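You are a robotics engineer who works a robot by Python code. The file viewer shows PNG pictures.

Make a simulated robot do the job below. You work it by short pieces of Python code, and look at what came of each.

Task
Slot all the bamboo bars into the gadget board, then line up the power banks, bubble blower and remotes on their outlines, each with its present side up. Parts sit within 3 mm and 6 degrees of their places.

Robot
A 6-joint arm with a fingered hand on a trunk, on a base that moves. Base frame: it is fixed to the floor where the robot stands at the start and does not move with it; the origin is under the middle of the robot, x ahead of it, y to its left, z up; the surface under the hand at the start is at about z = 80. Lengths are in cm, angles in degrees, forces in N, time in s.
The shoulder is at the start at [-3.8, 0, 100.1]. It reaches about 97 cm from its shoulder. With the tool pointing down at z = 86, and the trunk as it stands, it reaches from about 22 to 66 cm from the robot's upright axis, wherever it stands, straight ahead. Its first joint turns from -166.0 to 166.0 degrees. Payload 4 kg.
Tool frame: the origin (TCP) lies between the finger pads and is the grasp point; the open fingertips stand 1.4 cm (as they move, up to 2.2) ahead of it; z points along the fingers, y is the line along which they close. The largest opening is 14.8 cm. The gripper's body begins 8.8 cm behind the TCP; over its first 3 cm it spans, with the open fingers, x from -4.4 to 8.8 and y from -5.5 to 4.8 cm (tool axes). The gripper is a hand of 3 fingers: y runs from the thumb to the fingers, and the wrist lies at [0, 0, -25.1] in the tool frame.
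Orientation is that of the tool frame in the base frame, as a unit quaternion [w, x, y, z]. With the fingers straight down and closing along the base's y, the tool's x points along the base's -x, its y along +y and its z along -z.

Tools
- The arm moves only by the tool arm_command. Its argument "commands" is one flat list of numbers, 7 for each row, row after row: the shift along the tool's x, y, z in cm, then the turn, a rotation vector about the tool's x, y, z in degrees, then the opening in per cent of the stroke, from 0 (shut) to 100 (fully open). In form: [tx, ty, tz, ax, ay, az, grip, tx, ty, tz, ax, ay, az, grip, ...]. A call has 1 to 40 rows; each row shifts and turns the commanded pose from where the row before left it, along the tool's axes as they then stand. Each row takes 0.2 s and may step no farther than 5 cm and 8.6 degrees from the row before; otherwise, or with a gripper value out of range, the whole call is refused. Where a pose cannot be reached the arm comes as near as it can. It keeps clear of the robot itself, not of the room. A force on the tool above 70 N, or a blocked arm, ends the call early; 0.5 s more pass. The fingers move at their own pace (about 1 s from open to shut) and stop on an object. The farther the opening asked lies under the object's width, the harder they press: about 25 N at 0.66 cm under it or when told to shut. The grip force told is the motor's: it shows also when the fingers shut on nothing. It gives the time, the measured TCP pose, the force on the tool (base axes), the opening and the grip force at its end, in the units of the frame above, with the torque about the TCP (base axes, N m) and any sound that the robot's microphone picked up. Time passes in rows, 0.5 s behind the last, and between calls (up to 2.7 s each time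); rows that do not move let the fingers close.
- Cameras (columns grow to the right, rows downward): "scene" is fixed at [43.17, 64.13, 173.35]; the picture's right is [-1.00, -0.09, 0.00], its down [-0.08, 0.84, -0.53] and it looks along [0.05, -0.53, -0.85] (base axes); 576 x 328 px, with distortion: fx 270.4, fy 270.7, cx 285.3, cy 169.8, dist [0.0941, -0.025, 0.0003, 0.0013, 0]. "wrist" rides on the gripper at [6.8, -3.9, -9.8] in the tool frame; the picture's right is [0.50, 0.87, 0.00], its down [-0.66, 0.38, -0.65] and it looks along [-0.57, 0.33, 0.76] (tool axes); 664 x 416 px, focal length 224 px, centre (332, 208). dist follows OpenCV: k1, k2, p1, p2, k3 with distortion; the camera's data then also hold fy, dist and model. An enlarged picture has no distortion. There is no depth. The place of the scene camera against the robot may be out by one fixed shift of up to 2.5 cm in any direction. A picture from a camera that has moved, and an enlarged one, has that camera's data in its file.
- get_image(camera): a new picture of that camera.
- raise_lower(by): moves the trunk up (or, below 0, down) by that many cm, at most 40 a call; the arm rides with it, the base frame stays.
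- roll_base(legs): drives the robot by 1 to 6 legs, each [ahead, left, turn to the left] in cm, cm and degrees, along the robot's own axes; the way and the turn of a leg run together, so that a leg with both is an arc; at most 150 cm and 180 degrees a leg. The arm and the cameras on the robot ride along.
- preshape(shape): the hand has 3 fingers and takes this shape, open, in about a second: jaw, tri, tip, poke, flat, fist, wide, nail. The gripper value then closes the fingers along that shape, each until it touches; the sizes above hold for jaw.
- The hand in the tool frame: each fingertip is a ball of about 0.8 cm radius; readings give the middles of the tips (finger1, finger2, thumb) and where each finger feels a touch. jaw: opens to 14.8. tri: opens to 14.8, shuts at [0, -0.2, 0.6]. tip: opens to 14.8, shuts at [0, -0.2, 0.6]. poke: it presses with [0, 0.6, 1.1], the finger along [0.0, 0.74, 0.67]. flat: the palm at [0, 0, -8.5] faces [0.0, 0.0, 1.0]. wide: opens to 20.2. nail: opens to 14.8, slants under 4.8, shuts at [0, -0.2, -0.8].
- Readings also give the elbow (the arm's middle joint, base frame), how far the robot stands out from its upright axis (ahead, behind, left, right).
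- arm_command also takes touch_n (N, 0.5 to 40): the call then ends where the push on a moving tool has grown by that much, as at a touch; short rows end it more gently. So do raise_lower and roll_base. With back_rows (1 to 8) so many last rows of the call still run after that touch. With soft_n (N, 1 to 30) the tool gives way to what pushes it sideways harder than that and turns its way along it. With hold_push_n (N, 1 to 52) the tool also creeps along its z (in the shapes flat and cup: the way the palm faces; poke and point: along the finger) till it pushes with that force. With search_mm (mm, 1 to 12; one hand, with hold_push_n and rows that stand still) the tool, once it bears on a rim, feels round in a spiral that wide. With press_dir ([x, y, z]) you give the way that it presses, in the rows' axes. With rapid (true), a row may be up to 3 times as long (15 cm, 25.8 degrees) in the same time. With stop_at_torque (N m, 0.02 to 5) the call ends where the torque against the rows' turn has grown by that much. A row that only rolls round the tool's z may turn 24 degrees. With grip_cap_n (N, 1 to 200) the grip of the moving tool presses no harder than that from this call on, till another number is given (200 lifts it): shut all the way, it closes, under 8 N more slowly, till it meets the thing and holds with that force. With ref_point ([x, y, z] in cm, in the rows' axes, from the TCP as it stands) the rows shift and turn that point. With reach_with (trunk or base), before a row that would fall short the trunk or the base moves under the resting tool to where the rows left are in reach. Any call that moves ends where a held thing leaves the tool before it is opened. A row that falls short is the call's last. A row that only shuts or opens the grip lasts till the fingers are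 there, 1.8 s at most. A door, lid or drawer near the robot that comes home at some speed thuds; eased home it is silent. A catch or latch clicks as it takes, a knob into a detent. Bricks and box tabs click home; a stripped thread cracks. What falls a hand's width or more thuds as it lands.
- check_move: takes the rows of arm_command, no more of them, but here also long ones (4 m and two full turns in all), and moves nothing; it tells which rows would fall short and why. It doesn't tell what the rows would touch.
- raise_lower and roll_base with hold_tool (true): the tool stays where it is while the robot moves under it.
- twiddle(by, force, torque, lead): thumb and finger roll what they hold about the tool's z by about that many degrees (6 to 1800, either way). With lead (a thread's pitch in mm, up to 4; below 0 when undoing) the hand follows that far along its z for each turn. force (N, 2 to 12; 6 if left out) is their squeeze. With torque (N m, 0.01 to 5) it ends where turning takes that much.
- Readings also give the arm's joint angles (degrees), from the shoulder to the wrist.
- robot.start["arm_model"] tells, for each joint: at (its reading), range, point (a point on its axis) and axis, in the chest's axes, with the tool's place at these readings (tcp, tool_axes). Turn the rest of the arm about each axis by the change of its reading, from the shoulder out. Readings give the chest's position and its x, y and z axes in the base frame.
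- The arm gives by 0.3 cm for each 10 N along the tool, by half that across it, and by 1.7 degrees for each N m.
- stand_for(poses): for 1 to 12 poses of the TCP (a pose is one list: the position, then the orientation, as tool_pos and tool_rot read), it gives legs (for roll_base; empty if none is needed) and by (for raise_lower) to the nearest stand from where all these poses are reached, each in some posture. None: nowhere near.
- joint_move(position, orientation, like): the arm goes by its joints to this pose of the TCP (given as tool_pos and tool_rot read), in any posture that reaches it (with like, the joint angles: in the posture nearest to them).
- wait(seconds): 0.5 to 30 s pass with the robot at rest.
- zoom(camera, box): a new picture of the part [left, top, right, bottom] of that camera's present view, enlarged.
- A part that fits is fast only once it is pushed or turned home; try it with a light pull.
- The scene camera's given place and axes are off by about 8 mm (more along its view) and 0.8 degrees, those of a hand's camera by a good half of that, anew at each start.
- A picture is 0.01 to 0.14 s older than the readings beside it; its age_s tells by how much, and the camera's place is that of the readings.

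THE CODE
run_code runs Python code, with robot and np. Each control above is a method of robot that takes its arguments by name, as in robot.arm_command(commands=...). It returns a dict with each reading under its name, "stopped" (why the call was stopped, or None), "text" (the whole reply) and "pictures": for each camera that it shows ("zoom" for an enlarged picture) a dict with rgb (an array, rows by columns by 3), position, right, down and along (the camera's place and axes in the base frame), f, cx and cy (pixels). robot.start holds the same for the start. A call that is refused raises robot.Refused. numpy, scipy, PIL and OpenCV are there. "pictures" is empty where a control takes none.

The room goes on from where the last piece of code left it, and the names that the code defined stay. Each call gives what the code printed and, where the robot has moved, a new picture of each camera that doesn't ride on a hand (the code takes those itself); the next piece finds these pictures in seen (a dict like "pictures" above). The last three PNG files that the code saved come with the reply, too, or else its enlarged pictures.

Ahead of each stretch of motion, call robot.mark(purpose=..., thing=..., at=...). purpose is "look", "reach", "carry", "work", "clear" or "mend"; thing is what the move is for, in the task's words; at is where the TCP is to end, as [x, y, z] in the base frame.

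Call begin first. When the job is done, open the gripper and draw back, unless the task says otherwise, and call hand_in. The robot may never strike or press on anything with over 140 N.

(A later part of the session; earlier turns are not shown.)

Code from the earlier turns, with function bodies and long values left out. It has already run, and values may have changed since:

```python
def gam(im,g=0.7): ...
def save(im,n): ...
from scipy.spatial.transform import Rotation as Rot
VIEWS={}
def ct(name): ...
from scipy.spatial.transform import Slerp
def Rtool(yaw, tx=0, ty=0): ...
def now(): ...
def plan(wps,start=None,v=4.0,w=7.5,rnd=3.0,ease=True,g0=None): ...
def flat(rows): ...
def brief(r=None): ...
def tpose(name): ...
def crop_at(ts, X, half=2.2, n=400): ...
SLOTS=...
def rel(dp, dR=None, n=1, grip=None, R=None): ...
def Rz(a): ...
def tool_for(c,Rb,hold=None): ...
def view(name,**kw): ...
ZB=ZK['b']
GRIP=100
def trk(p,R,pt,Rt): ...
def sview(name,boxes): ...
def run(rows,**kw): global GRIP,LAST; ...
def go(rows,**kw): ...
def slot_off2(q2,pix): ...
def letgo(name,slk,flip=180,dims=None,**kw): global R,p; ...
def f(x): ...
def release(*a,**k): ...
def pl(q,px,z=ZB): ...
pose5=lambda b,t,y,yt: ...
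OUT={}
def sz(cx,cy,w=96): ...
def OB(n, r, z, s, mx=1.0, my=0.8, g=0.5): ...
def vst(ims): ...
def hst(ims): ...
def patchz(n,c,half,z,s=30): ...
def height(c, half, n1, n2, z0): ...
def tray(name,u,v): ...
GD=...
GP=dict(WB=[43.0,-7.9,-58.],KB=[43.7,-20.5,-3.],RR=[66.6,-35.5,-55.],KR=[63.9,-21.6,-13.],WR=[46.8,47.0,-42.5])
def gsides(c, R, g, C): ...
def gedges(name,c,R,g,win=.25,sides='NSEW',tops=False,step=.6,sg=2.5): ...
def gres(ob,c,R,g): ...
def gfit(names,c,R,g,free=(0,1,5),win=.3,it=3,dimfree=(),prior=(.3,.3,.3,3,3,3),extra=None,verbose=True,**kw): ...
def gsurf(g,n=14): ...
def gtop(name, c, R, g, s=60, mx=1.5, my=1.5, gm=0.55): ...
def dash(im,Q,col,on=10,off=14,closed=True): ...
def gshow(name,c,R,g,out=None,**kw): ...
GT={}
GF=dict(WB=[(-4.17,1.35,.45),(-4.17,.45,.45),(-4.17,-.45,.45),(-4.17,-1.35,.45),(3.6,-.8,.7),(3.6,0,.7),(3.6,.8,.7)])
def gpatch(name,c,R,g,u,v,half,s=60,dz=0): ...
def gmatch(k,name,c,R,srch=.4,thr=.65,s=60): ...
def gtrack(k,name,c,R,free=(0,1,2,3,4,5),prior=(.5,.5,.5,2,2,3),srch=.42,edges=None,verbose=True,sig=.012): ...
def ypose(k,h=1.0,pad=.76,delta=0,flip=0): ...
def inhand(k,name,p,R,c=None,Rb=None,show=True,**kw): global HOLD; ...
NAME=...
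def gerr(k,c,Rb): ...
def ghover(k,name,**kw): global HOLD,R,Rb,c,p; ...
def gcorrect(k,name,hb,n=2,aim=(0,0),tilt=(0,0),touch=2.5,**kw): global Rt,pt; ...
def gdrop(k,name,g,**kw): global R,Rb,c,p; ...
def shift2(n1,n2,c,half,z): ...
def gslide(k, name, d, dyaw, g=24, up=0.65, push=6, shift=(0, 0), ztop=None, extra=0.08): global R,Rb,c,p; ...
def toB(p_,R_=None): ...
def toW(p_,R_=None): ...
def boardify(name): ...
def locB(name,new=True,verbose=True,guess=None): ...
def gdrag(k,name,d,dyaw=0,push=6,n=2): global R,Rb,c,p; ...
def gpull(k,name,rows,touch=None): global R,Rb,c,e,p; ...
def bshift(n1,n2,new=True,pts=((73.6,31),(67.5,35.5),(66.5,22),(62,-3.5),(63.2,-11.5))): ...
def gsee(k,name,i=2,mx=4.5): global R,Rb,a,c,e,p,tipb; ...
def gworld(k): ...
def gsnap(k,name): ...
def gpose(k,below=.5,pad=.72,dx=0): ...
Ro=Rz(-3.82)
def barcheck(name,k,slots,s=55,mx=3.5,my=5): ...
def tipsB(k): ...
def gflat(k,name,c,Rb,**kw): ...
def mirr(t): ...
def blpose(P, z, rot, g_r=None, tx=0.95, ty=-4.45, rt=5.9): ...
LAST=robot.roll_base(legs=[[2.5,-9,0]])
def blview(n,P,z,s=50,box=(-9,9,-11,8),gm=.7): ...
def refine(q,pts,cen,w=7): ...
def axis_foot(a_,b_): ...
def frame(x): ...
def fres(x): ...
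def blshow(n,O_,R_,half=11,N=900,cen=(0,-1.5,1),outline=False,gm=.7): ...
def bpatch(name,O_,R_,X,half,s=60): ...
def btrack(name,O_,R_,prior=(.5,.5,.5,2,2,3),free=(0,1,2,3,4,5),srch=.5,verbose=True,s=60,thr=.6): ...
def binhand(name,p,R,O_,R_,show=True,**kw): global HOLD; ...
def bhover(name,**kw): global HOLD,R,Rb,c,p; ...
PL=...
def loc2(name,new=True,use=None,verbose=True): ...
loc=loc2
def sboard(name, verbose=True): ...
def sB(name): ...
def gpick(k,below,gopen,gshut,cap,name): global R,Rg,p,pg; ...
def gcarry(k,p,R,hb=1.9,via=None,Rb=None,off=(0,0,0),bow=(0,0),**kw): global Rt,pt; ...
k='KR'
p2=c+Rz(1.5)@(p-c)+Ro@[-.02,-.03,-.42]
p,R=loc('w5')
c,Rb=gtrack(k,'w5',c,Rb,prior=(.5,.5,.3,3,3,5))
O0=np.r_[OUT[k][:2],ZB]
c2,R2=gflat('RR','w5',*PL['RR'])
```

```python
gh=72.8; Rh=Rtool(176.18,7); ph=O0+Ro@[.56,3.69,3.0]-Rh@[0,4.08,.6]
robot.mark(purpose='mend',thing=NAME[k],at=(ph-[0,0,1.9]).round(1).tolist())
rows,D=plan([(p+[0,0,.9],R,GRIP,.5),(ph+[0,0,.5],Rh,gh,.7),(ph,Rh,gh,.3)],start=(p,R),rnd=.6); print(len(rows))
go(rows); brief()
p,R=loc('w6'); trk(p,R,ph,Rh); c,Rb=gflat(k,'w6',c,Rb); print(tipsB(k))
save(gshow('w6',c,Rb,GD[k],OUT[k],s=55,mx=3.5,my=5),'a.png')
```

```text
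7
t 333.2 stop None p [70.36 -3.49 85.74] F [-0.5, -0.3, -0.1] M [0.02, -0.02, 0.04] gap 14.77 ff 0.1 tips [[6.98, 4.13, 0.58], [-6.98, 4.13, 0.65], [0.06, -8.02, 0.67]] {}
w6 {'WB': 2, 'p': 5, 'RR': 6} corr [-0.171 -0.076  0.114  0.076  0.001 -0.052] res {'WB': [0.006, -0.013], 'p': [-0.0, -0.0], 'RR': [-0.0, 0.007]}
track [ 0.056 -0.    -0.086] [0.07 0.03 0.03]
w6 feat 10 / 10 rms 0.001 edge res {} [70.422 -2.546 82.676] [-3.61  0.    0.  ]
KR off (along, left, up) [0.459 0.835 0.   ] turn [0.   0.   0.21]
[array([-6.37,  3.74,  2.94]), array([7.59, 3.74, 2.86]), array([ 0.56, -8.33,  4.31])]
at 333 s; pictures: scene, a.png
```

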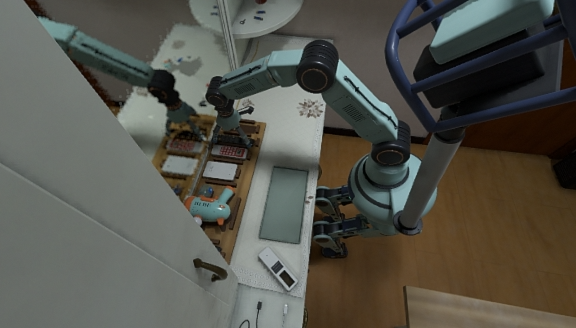

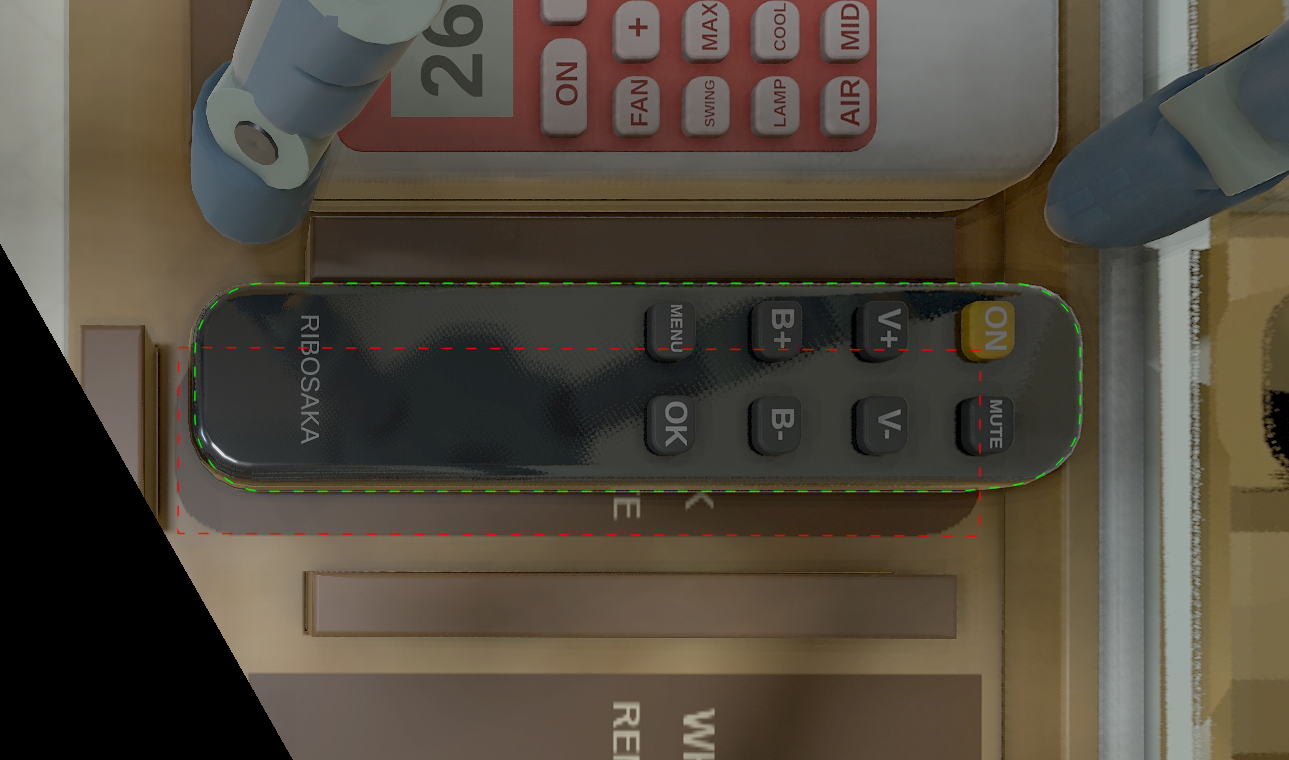

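```python
run(rel(Ro@[-.09,-.15,-.2],None,2,74.4,R=R)+rel([0,0,-1.55],None,4,74.4,R=R),touch_n=3); brief()
p,R=loc('w7'); c,Rb=gflat(k,'w7',c,Rb); print(tipsB(k)); gflat('RR','w7',*PL['RR'])
save(gshow('w7',c,Rb,GD[k],OUT[k],s=55,mx=3.5,my=5),'a.png')
```

```text
t 334.8 stop None p [70.2  -3.69 84.07] F [0.0, 0.2, -0.6] M [0.0, 0.01, -0.02] gap 14.84 ff 0.0 tips [[7.17, 4.12, 0.48], [-7.2, 4.19, 0.49], [0.08, -8.29, 0.58]] {}
w7 {'WB': 3, 'p': 5, 'RR': 6} corr [-0.185 -0.019  0.086  0.075 -0.007 -0.071] res {'WB': [0.006, -0.011], 'p': [-0.0, -0.001], 'RR': [-0.0, 0.01]}
w7 feat 10 / 10 rms 0.003 edge res {} [70.426 -2.544 82.676] [-3.6  0.   0. ]
KR off (along, left, up) [0.463 0.837 0.   ] turn [0.   0.   0.22]
[array([-6.72,  3.58,  1.34]), array([7.65, 3.66, 1.31]), array([ 0.38, -8.75,  2.73])]
w7 feat 6 / 10 rms 0.004 edge res {} [71.254  3.636 82.711] [-3.66  0.    0.  ]
RR off (along, left, up) [-0.102 -0.166  0.   ] turn [0.   0.   0.16]
at 335 s; pictures: scene, a.png
```

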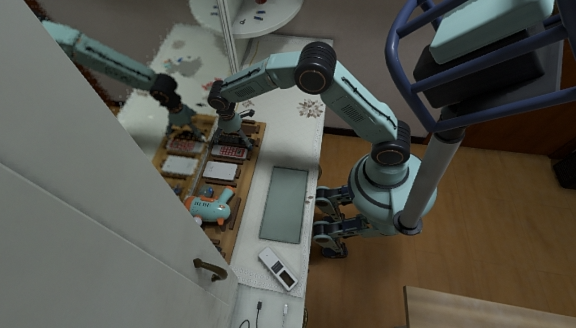

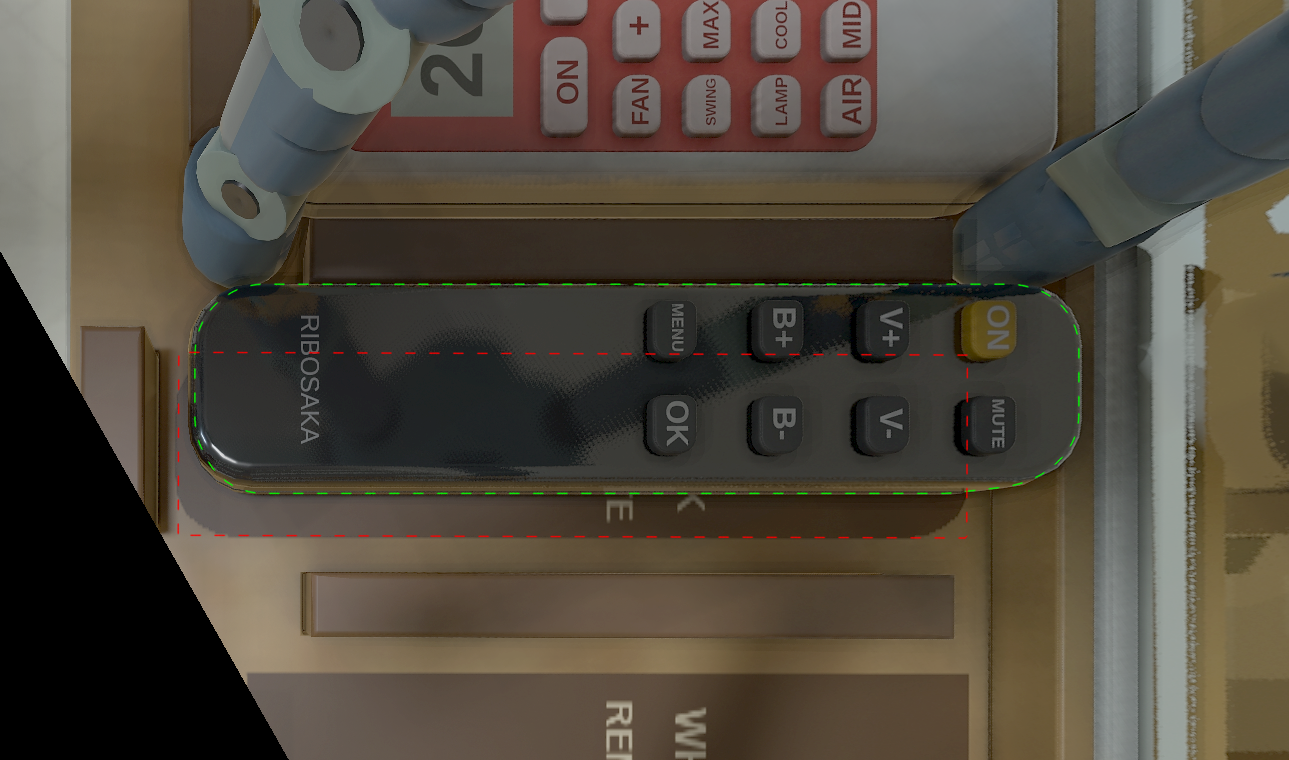

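```python
run(rel(Ro@[0,-.2,-.13],None,1,R=R)+rel(Ro@[-.38,-.6,0],None,4,R=R),touch_n=6); brief()
p,R=loc('w8'); c,Rb=gflat(k,'w8',c+Ro@[-.3,-.55,0],Rb); print(tipsB(k))
save(gshow('w8',c,Rb,GD[k],OUT[k],s=55,mx=3.5,my=4),'a.png')
```

```text
t 336.3 stop None p [69.74 -4.39 84.14] F [0.5, 0.4, 0.6] M [0.0, -0.05, 0.03] gap 14.85 ff 0.1 tips [[7.2, 4.18, 0.53], [-7.2, 4.19, 0.49], [0.08, -8.29, 0.58]] {}
w8 {'WB': 4, 'p': 4, 'RR': 5} corr [-0.19  -0.058 -0.158 -0.041  0.012  0.02 ] res {'WB': [0.006, -0.007], 'p': [-0.001, -0.001], 'RR': [0.0, 0.012]}
w8 feat 10 / 10 rms 0.002 edge res {} [70.167 -3.201 82.676] [-3.96  0.    0.  ]
KR off (along, left, up) [0.249 0.164 0.   ] turn [ 0.    0.   -0.14]
[array([-7.17,  2.85,  1.11]), array([7.23, 2.88, 1.13]), array([-0.04, -9.52,  2.56])]
at 336 s; pictures: scene, a.png
```

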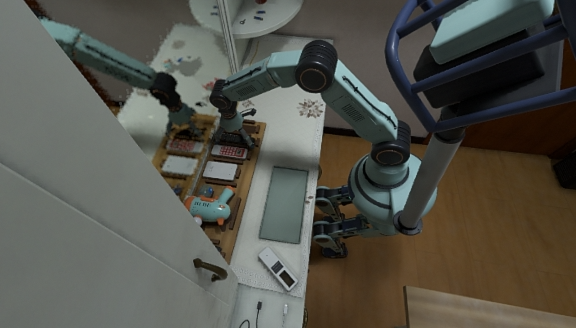

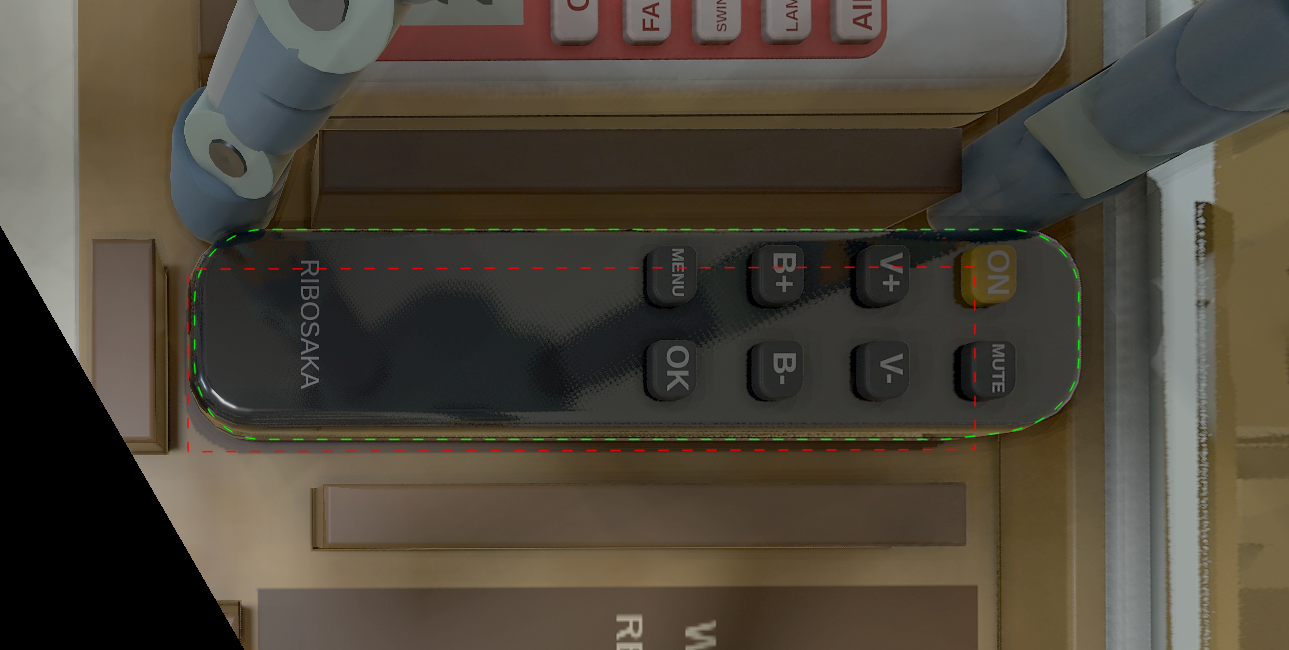

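```python
import inspect
print(tipsB('KR'), GD['KR'], OUT['KR'], OUT['WR'], OUT['RR'])
im=gshow('w8',c,Rb,GD['KR'],OUT['KR'],s=45,mx=3.5,my=3.5)
save(im,'a.png') if 'name' not in inspect.signature(save).parameters else None
save(VIEWS['w8']['full']['rgb'],'b.png')
print(LAST['text'])
```

```text
[array([-7.17,  2.85,  1.11]), array([7.23, 2.88, 1.13]), array([-0.04, -9.52,  2.56])] [16.42, 3.8, 1.6500000000000001, 1.3, 0.45] [69.90789305 -3.34835028 -3.79739716 16.40148303  3.80470941] [ 70.19977504 -10.33051667  -3.7662086   14.95002995   4.38320889] [71.36699636  3.794804   -3.79956292 14.48361263  4.99435457]
time_s: 336.3
tool_pos: [69.62, -4.54, 83.92]
tool_rot: [-0.002, 0.036, 0.998, -0.061]
contact_force: [0.5, 0.4, 0.6]
moment: [0.0, -0.05, 0.03]
finger_gap: 14.85
finger_force: 0.1
shape: wide
fingertips: [[7.2, 4.18, 0.53], [-7.2, 4.19, 0.49], [0.08, -8.29, 0.58]]
joint angles: [9.0, 30.3, 0.0, 83.5, -6.3, 54.6, -91.0]
elbow: [39.69, 3.67, 125.77]
joints allow a turn about the tool's z of: [260.0, -80.0]
trunk travel left (down, up): [-15.0, 16.7]
robot x, y, heading: [15.92, 6.99, -0.0]
stands out: [62.2, 31.6, 35.7, 26.0]
chest position: [9.38, 7.08, 100.73]
chest axes: [[0.9806, 0.0009, -0.1961], [-0.0009, 1.0, 0.0], [0.1961, 0.0002, 0.9806]]
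at 336 s; pictures: a.png, b.png
```

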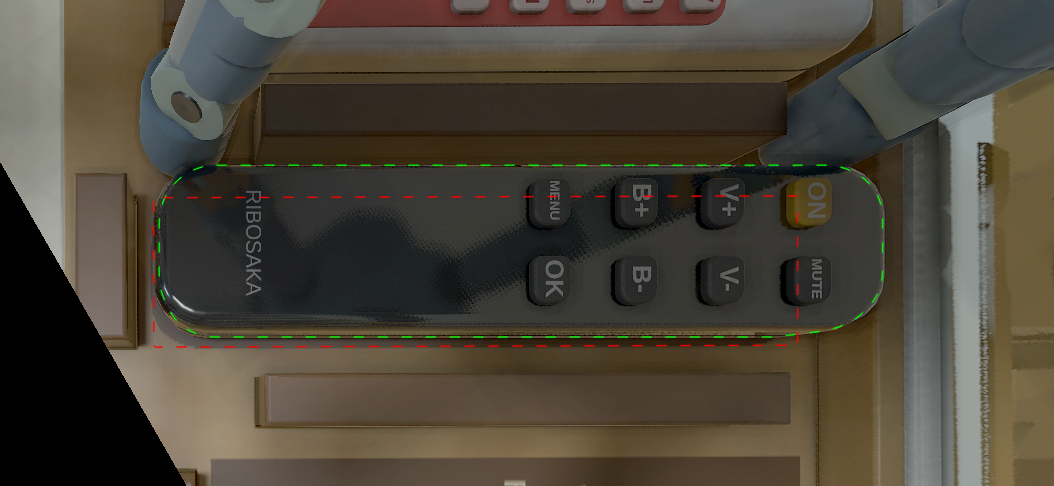

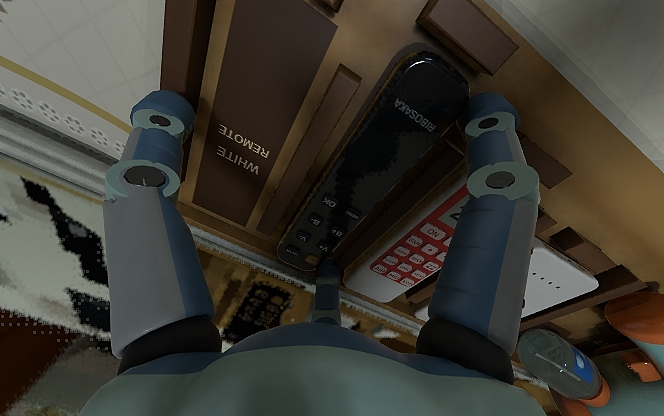

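```python
d1=Ro@np.array([.45,.08,0]); d2=Ro@np.array([-.33,-.36,0])
robot.mark(purpose='mend',thing='black remote',at=list(np.round(now()[0]+d1+d2,2)))
run(rel(d1,n=2)+rel(d2,n=4),touch_n=6); brief(LAST) if len(inspect.signature(brief).parameters) else brief()
p,R=loc('w9'); c,Rb=gflat('KR','w9',c,Rb); print(tipsB('KR'))
save(gshow('w9',c,Rb,GD['KR'],OUT['KR'],s=45,mx=3.5,my=3.5),'a.png')
```

```text
t 338.0 stop None p [69.77 -4.8  84.04] F [-0.2, -0.2, -0.7] M [-0.01, 0.02, 0.0] gap 14.85 ff 0.0 tips [[7.2, 4.18, 0.53], [-7.2, 4.19, 0.49], [0.08, -8.29, 0.58]] {}
w9 {'WB': 4, 'p': 4, 'RR': 5} corr [-0.057  0.013 -0.072  0.042  0.046  0.018] res {'WB': [0.006, -0.008], 'p': [-0.001, -0.001], 'RR': [0.0, 0.011]}
w9 feat 10 / 10 rms 0.003 edge res {} [70.078 -3.513 82.676] [-3.72  0.    0.  ]
KR off (along, left, up) [ 0.181 -0.153  0.   ] turn [0.  0.  0.1]
[array([-6.99,  2.54,  1.09]), array([7.41, 2.57, 1.12]), array([ 0.15, -9.84,  2.53])]
at 338 s; pictures: scene, a.png
```

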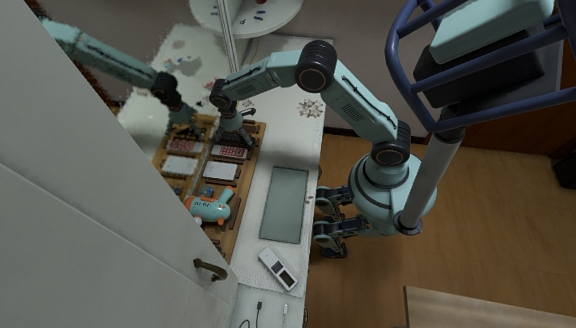

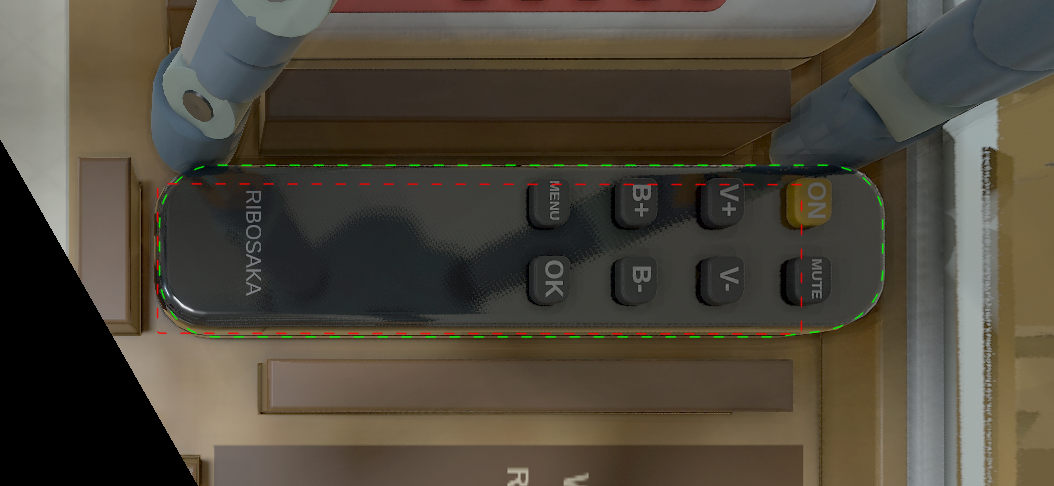

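```python
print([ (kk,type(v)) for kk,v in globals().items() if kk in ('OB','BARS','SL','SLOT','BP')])
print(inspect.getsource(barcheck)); 
try: print(np.round(OB,2))
except Exception as e: print(OB)
z=robot.zoom(camera='scene',box=[195,85,291,140]); save(z['pictures']['zoom']['rgb'],'a.png')
save(gshow('w9',c,Rb,GD['KR'],OUT['KR'],s=25,mx=8,my=16),'b.png')
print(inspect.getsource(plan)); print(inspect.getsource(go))
```

```text
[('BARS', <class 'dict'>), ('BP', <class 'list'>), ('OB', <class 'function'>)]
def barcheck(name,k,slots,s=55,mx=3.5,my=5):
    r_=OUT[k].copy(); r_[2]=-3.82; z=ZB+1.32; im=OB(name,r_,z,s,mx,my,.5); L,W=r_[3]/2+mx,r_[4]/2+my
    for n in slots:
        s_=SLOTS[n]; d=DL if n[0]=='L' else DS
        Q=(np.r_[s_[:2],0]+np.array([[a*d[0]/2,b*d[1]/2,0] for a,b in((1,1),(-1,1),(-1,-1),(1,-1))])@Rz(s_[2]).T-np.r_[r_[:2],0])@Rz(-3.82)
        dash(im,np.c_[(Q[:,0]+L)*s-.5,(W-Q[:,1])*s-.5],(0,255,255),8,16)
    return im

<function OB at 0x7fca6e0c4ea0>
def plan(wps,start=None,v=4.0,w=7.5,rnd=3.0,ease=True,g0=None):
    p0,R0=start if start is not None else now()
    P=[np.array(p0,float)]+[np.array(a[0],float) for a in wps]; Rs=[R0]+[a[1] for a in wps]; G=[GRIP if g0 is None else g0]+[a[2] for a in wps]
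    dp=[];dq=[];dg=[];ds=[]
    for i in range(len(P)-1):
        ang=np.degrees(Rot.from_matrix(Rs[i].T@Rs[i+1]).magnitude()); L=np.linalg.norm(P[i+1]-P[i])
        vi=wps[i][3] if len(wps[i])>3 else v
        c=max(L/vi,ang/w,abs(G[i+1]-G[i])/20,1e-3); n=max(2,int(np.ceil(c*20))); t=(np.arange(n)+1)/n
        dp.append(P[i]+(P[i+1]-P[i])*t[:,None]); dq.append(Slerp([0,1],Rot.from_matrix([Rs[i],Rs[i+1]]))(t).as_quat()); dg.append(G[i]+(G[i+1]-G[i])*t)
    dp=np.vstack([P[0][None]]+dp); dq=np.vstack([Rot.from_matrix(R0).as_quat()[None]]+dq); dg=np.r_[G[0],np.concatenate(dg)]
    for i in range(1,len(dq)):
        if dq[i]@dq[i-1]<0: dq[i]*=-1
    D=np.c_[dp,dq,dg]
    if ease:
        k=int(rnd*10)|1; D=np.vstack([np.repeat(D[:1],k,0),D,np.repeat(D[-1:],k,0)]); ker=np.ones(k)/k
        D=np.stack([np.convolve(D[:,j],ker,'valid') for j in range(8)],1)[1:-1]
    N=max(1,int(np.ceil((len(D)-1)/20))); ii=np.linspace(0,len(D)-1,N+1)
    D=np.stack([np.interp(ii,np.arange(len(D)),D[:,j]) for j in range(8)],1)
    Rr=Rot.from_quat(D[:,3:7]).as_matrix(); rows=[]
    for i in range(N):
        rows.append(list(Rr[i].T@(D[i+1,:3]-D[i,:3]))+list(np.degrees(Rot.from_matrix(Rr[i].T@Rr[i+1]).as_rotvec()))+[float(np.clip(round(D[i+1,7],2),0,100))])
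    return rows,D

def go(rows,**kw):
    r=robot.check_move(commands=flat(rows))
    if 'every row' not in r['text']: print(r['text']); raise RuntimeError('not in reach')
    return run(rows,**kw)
at 338 s; pictures: a.png, b.png
```

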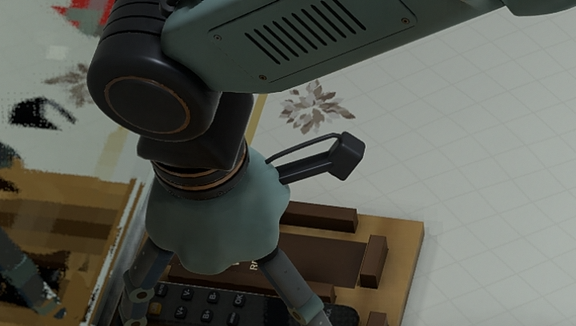

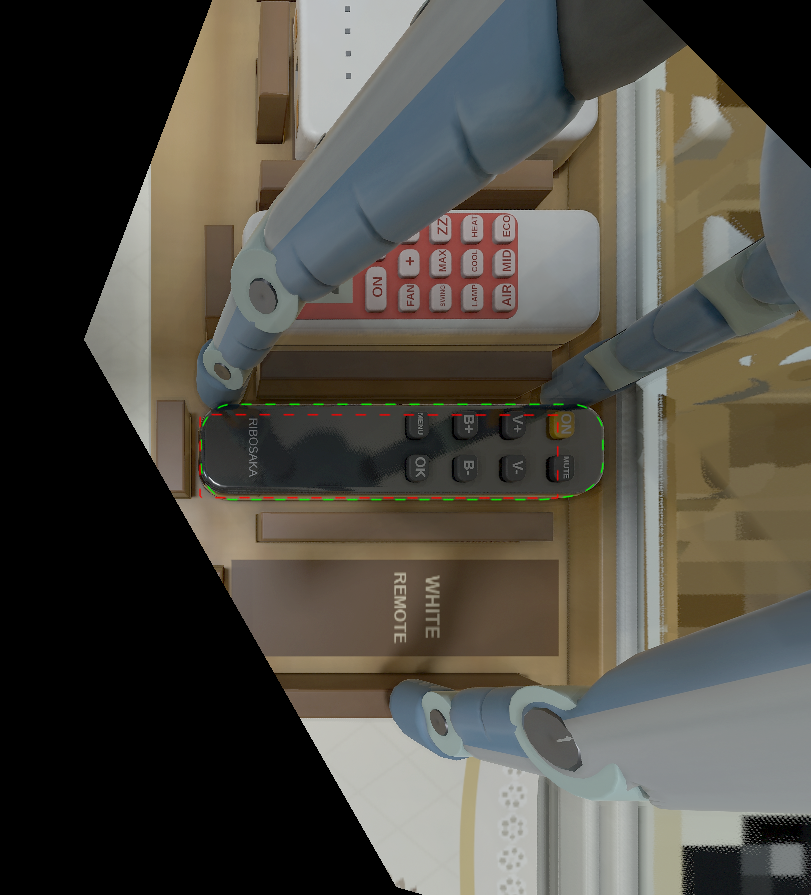

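```python
pw,Rw=now()
W=lambda *d: pw+Ro@np.array(d,float)
robot.mark(purpose='mend',thing='black remote',at=list(np.round(W(.28,-5.66,0),2)))
rows,D=plan([(W(.12,.15,.5),Rw,GRIP,.6),(W(.2,.1,2.3),Rw,GRIP,1.2),(W(.28,-5.66,2.3),Rw,GRIP,1.8),(W(.28,-5.66,1.3),Rw,GRIP,.8)],start=(pw,Rw),rnd=1)
go(rows,touch_n=4); brief()
p,R=loc('w10'); c,Rb=gflat('KR','w10',c,Rb); print(tipsB('KR'))
save(gshow('w10',c,Rb,GD['KR'],OUT['KR'],s=45,mx=3.5,my=4.5),'a.png')
```

```text
t 341.9 stop None p [ 69.58 -10.41  85.27] F [0.0, -0.3, -0.2] M [-0.03, 0.02, 0.01] gap 14.85 ff 0.0 tips [[7.2, 4.18, 0.53], [-7.2, 4.19, 0.49], [0.08, -8.29, 0.58]] {}
w10 {'WB': 4, 'p': 4, 'RR': 1} corr [-0.102 -0.052  0.054 -0.026 -0.059 -0.044] res {'WB': [0.001, -0.002], 'p': [0.001, -0.0], 'RR': [-0.016, 0.022]}
w10 feat 8 / 10 rms 0.003 edge res {} [70.082 -3.47  82.676] [-3.85  0.    0.  ]
KR off (along, left, up) [ 0.182 -0.109  0.   ] turn [ 0.    0.   -0.03]
[array([-6.79, -3.16,  2.45]), array([ 7.61, -3.13,  2.48]), array([  0.35, -15.53,   3.9 ])]
at 342 s; pictures: scene, a.png
```

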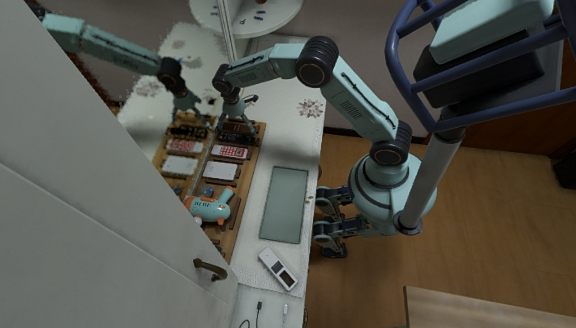

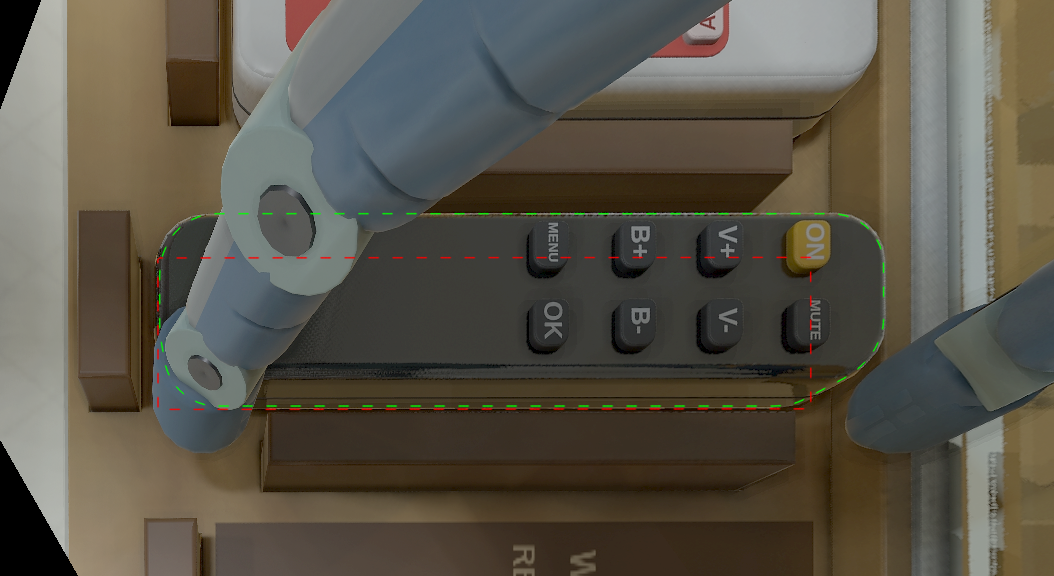

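```python
d1=Ro@np.array([.17,.12,-1.0]); d2=Ro@np.array([0,.18,-.33]); d3=Ro@np.array([-.32,.24,0])
robot.mark(purpose='mend',thing='black remote',at=list(np.round(now()[0]+d1+d2+d3,2)))
R0=now()[1]; R1=Rz(.3)@R0
run(rel(d1,[0,0,.3],n=3,R=R0)+rel(d2,n=2,R=R1)+rel(d3,n=2,R=R1),touch_n=4); brief()
p,R=loc('w11'); c,Rb=gflat('KR','w11',c,Rb); print(tipsB('KR'))
save(gshow('w11',c,Rb,GD['KR'],OUT['KR'],s=45,mx=3.5,my=4.5),'a.png')
```

```text
t 343.7 stop None p [69.49 -9.72 84.06] F [0.5, -0.2, -0.8] M [-0.01, -0.03, 0.0] gap 14.84 ff 0.0 tips [[7.18, 4.17, 0.49], [-7.2, 4.1, 0.48], [0.08, -8.29, 0.58]] {}
w11 {'p': 4, 'RR': 3} corr [-0.041 -0.137 -0.133 -0.047  0.037 -0.106] res {'p': [0.001, 0.0], 'RR': [-0.008, -0.005]}
w11 feat 8 / 10 rms 0.002 edge res {} [70.045 -3.227 82.676] [-4.25  0.    0.  ]
KR off (along, left, up) [0.129 0.13  0.   ] turn [ 0.    0.   -0.43]
[array([-6.85, -2.56,  1.07]), array([ 7.53, -2.63,  1.1 ]), array([  0.25, -14.94,   2.49])]
at 344 s; pictures: scene, a.png
```

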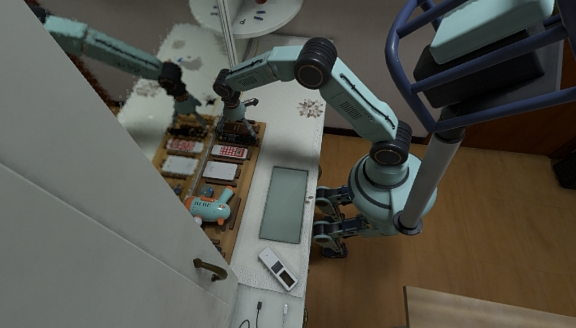

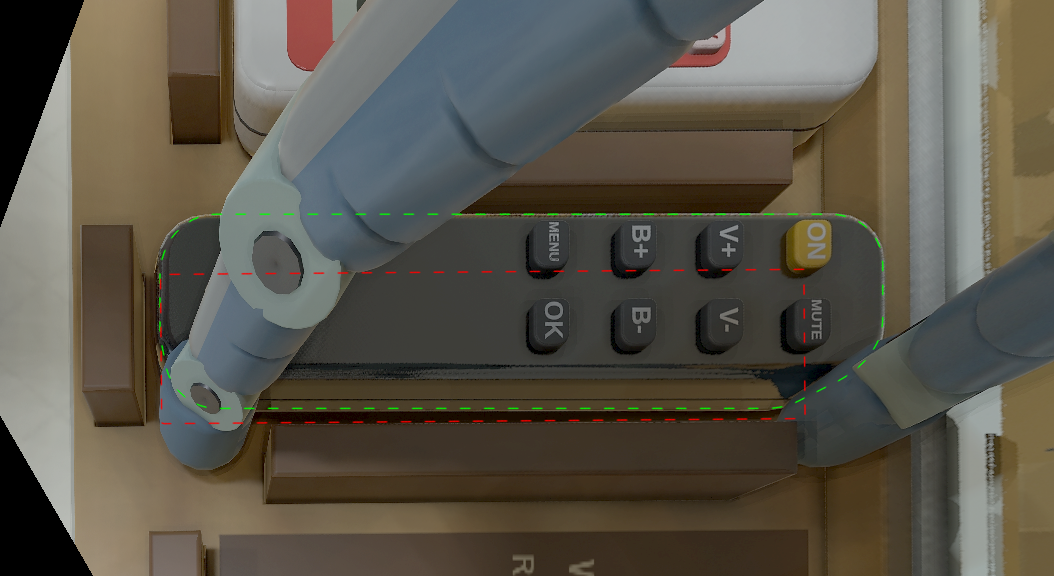

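```python
PL['KR']=(c-Ro@[0,.02,0],Rb)
print(GP['WR'],GD['WR'],{kk:(v[0]) for kk,v in GT.items()},GF.keys(),list(VIEWS.keys()))
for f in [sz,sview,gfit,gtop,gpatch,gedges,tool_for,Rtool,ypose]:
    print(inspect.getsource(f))
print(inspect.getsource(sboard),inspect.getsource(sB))
print(GF['KR'],GF['RR'])
```

```text
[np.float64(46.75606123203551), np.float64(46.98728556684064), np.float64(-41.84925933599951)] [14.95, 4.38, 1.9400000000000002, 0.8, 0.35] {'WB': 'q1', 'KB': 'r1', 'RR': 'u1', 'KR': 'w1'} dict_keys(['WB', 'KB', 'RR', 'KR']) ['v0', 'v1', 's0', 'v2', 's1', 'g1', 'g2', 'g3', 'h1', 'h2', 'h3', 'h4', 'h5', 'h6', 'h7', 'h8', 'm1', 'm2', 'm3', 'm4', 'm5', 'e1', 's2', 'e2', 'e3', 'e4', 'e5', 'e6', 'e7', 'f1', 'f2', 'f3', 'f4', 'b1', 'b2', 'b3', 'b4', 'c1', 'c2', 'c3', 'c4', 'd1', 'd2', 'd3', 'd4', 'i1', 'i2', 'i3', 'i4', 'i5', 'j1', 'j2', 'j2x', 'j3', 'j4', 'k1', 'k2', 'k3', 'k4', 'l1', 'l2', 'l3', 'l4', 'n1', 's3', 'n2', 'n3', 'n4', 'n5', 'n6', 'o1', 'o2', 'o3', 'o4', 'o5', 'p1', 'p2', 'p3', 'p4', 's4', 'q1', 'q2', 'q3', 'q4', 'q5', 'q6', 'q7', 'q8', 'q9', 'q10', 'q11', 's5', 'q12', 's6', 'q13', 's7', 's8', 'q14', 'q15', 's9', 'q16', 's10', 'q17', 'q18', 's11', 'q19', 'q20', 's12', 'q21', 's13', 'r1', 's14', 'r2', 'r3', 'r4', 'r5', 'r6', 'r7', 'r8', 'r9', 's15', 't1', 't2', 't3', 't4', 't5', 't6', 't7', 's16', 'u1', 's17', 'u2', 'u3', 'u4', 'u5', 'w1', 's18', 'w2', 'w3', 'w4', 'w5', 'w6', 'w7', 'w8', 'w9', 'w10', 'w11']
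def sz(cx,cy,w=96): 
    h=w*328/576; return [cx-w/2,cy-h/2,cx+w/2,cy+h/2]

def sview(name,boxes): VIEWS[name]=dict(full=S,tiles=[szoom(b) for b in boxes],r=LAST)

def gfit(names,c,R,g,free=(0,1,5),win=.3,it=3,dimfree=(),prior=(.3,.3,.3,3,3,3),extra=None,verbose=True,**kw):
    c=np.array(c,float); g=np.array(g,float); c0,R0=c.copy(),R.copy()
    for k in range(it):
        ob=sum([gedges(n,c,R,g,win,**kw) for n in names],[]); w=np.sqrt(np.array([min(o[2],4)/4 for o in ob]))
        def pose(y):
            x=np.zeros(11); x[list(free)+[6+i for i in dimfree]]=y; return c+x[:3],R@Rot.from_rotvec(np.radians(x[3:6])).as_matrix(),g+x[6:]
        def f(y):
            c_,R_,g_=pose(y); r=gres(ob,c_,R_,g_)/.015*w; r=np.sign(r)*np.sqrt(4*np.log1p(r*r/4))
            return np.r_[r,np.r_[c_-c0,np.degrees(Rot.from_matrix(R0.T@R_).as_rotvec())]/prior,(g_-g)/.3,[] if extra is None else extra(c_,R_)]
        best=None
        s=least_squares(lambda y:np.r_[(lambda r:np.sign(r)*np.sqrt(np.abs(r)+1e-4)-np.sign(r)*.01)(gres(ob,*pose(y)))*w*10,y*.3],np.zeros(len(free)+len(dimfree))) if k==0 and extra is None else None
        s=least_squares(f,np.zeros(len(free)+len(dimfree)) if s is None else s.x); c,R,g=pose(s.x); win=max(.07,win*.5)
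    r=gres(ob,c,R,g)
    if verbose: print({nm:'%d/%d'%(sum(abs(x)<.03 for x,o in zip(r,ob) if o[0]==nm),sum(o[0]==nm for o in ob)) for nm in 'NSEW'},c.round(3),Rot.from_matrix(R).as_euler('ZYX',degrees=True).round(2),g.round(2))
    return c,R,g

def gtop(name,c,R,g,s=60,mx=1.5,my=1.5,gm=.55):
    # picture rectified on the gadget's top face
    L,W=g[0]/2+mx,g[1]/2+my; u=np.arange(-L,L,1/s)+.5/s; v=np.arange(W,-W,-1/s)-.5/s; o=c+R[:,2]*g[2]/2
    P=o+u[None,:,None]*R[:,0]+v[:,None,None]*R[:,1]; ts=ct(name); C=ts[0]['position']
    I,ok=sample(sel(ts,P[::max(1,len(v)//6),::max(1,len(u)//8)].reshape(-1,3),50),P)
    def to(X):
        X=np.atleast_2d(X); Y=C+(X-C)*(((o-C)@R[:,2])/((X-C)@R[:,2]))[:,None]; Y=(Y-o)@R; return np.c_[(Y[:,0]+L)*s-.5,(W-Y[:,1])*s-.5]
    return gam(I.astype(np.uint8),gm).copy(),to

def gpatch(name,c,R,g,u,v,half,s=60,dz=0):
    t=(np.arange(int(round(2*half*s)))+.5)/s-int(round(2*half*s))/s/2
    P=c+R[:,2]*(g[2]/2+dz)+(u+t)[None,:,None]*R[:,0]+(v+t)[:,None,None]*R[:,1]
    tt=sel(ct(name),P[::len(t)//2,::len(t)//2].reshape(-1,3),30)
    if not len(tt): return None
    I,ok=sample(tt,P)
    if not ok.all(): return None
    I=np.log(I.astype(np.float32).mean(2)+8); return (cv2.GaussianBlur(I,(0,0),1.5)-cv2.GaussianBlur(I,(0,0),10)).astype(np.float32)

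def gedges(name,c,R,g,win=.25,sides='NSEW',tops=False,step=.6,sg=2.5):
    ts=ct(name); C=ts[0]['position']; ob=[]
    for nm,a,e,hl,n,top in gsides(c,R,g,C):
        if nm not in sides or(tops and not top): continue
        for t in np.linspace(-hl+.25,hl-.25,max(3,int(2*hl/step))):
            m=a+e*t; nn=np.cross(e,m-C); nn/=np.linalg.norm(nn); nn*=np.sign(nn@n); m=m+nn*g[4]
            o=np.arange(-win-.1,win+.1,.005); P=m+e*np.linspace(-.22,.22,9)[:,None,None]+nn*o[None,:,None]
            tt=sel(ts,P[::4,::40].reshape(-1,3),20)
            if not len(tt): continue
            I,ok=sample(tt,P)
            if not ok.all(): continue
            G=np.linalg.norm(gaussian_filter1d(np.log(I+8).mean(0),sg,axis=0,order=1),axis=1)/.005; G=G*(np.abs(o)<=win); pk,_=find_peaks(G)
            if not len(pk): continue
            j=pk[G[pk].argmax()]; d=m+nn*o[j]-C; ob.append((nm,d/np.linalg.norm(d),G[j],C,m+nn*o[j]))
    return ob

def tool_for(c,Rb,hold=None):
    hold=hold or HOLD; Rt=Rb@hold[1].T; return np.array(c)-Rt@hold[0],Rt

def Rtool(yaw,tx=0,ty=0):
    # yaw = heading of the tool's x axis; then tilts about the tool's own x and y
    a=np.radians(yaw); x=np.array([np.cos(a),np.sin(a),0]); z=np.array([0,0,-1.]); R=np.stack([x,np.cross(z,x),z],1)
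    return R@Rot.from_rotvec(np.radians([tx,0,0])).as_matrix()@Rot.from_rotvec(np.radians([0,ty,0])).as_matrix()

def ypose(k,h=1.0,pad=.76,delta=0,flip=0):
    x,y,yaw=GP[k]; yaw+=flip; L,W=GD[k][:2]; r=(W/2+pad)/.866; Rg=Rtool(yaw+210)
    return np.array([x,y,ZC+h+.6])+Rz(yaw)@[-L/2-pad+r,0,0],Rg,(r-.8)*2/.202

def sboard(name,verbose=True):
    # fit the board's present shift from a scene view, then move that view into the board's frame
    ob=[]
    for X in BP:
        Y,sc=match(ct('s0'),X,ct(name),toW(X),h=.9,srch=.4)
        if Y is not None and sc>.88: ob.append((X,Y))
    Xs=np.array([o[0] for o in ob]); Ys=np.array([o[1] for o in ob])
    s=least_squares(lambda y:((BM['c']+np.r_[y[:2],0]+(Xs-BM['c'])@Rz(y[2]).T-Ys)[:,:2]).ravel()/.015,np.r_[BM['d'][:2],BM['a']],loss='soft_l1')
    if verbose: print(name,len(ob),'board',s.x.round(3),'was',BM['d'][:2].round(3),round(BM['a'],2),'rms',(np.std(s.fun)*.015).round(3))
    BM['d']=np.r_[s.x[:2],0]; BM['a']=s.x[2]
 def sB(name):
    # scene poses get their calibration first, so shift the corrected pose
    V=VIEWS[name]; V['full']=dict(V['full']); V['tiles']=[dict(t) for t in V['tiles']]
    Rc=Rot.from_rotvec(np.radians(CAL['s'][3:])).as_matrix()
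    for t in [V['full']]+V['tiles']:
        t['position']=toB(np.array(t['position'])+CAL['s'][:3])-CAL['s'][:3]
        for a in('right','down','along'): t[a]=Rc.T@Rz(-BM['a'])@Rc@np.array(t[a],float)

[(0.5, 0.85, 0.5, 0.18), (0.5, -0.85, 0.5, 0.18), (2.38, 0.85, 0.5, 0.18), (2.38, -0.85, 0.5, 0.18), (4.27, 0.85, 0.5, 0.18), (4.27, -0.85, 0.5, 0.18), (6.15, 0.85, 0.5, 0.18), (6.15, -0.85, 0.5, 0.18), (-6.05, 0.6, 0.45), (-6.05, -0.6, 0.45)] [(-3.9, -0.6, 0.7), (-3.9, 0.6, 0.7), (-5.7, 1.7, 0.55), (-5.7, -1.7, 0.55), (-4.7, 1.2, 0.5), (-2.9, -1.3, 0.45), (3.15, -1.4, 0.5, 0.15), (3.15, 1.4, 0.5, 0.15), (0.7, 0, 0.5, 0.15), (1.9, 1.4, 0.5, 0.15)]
at 344 s; pictures: none, as the robot has not moved
```

```python
sview('s19',[sz(278,268),sz(278,268,64)])
c0,R0=gworld('WR')
c1,R1,g1=gfit(['s19'],c0,R0,GD['WR'],win=.3)
print(c0,GP['WR'])
a=gshow('s19',c0,R0,GD['WR'],s=60,mx=2,my=2); 
ims=[a]
for nm in('p2','p1','p3','s4'):
    try: ims.append(gshow(nm,c0,R0,GD['WR'],s=60,mx=2,my=2)); print(nm,ct(nm)[0]['position'])
    except Exception as e: print(nm,e)
save(vst(ims[:3]),'a.png')
z=robot.zoom(camera='scene',box=sz(278,268,110)); save(z['pictures']['zoom']['rgb'],'b.png')
```

```text
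{'N': '4/4', 'S': '2/4', 'E': '0/22', 'W': '22/22'} [46.762 47.069 81.431] [-41.79   0.     0.  ] [14.95  4.38  1.94  0.8   0.35]
[46.75606123 46.98728557 81.43073662] [np.float64(46.75606123203551), np.float64(46.98728556684064), np.float64(-41.84925933599951)]
p2 [67.5845078  37.21995134 94.92032719]
p1 [38.16156251 11.0854905  95.64269966]
p3 [67.2395728  37.91112766 93.74644263]
s4 [ 42.6360799   66.54225279 173.58692806]
at 344 s; pictures: a.png, b.png
```

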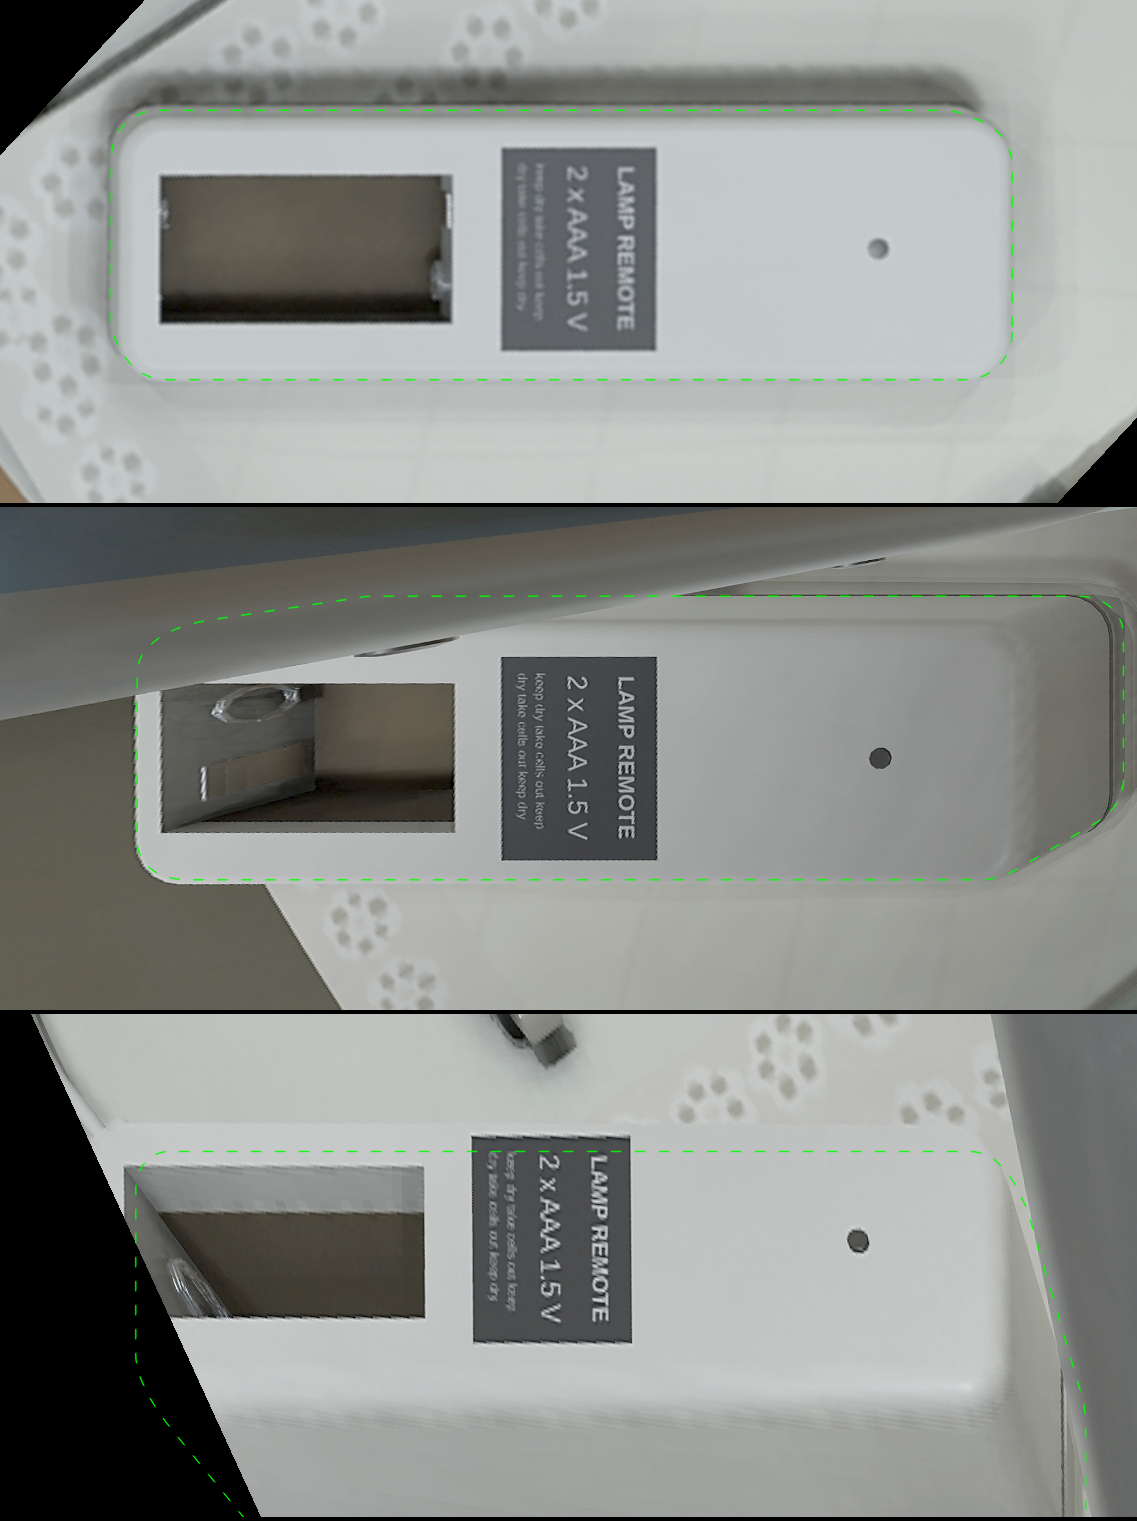

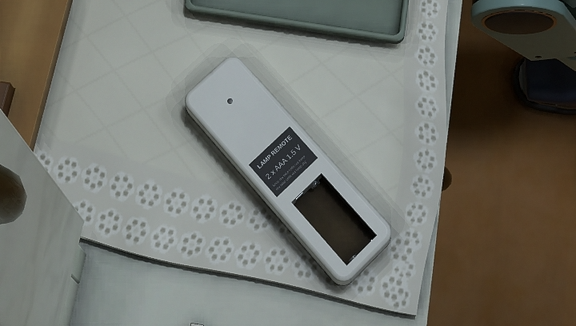

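```python
sh=Rz(GP['WR'][2])@[0,.045,0]; GP['WR']=[GP['WR'][0]+sh[0],GP['WR'][1]+sh[1],GP['WR'][2]]
k='WR'; O0=np.r_[OUT[k][:2],ZB]
GT[k]=('s19',*gworld(k)); GF[k]=[(-1.1,1.55,.42),(-1.1,-1.55,.42),(1.45,1.55,.42),(1.45,-1.55,.42),(.6,.7,.55),(.6,-.7,.55),(5.16,0,.4)]
pg,Rg,gc=gpose(k,below=.8); print(pg,gc,NAME[k])
pw,Rw=now(); W=lambda *d: pw+Ro@np.array(d,float)
Rm=Slerp([0,1],Rot.from_matrix([Rw,Rg]))(.4).as_matrix()
robot.mark(purpose='clear',thing='black remote',at=list(np.round(W(.1,-.3,3),1)))
rows,D=plan([(W(.08,-.25,.35),Rw,GRIP,.5),(W(.05,-.3,2.8),Rw,GRIP,1.4),(np.array([56,8,90.5]),Rm,52,4),(pg+[0,0,6.5]-[-1,4,0],Rg,41,4),(pg+[0,0,3],Rg,41,2)],start=(pw,Rw),rnd=1.6)
print(len(rows)); r=robot.check_move(commands=flat(rows)); print(r['text'])
print(D[:8,:3].round(2))
```

```text
[47.43324197 47.74336179 82.20073662] 30.495049504950494 white remote
22
every row is in reach
fingertips at the last pose, as now bent (base frame): [[44.6, 55.3, 84.5], [55.3, 45.8, 84.5], [41.7, 41.3, 84.4]]
[[69.49 -9.72 84.06]
 [69.53 -9.87 84.28]
 [69.54 -9.99 85.25]
 [69.46 -9.93 86.54]
 [67.76 -7.68 87.33]
 [65.5  -4.67 87.94]
 [63.24 -1.66 88.55]
 [60.98  1.36 89.16]]
at 344 s; pictures: scene
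```

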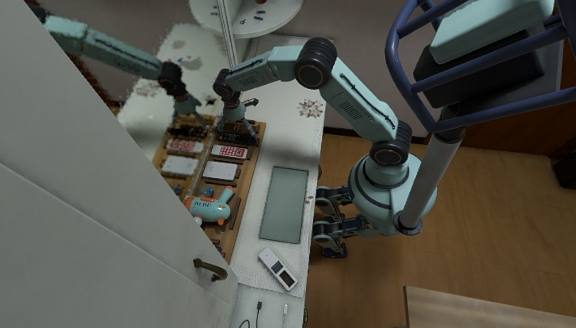

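```python
robot.mark(purpose='reach',thing='white remote',at=list(np.round(pg,1)))
run(rows); brief()
view('x1'); pr,Rr=tpose('x1'); p,R=gsnap(k,'x1'); print('raw',pr.round(2),'snapped',p.round(2),np.degrees(Rot.from_matrix(R@Rr.T).as_rotvec()).round(2))
save(gshow('x1',*gworld(k),GD[k],s=60,mx=2.5,my=3),'a.png'); save(VIEWS['x1']['full']['rgb'],'b.png')
```

```text
t 348.6 stop None p [ 35.4   57.93 102.86] F [-0.1, 0.3, -0.6] M [0.04, 0.04, 0.0] gap 8.3 ff 0.0 tips [[4.3, 2.36, 0.58], [-4.1, 2.55, 0.56], [0.02, -4.96, 0.63]] {}
x1 feat 7 / 7 rms 0.005 edge res {} [46.545 47.046 81.618] [-4.194e+01  2.400e-01 -4.000e-02]
raw [ 35.4   57.93 102.86] snapped [ 35.55  57.93 102.61] [-0.13 -0.2   0.09]
at 349 s; pictures: scene, a.png, b.png
```

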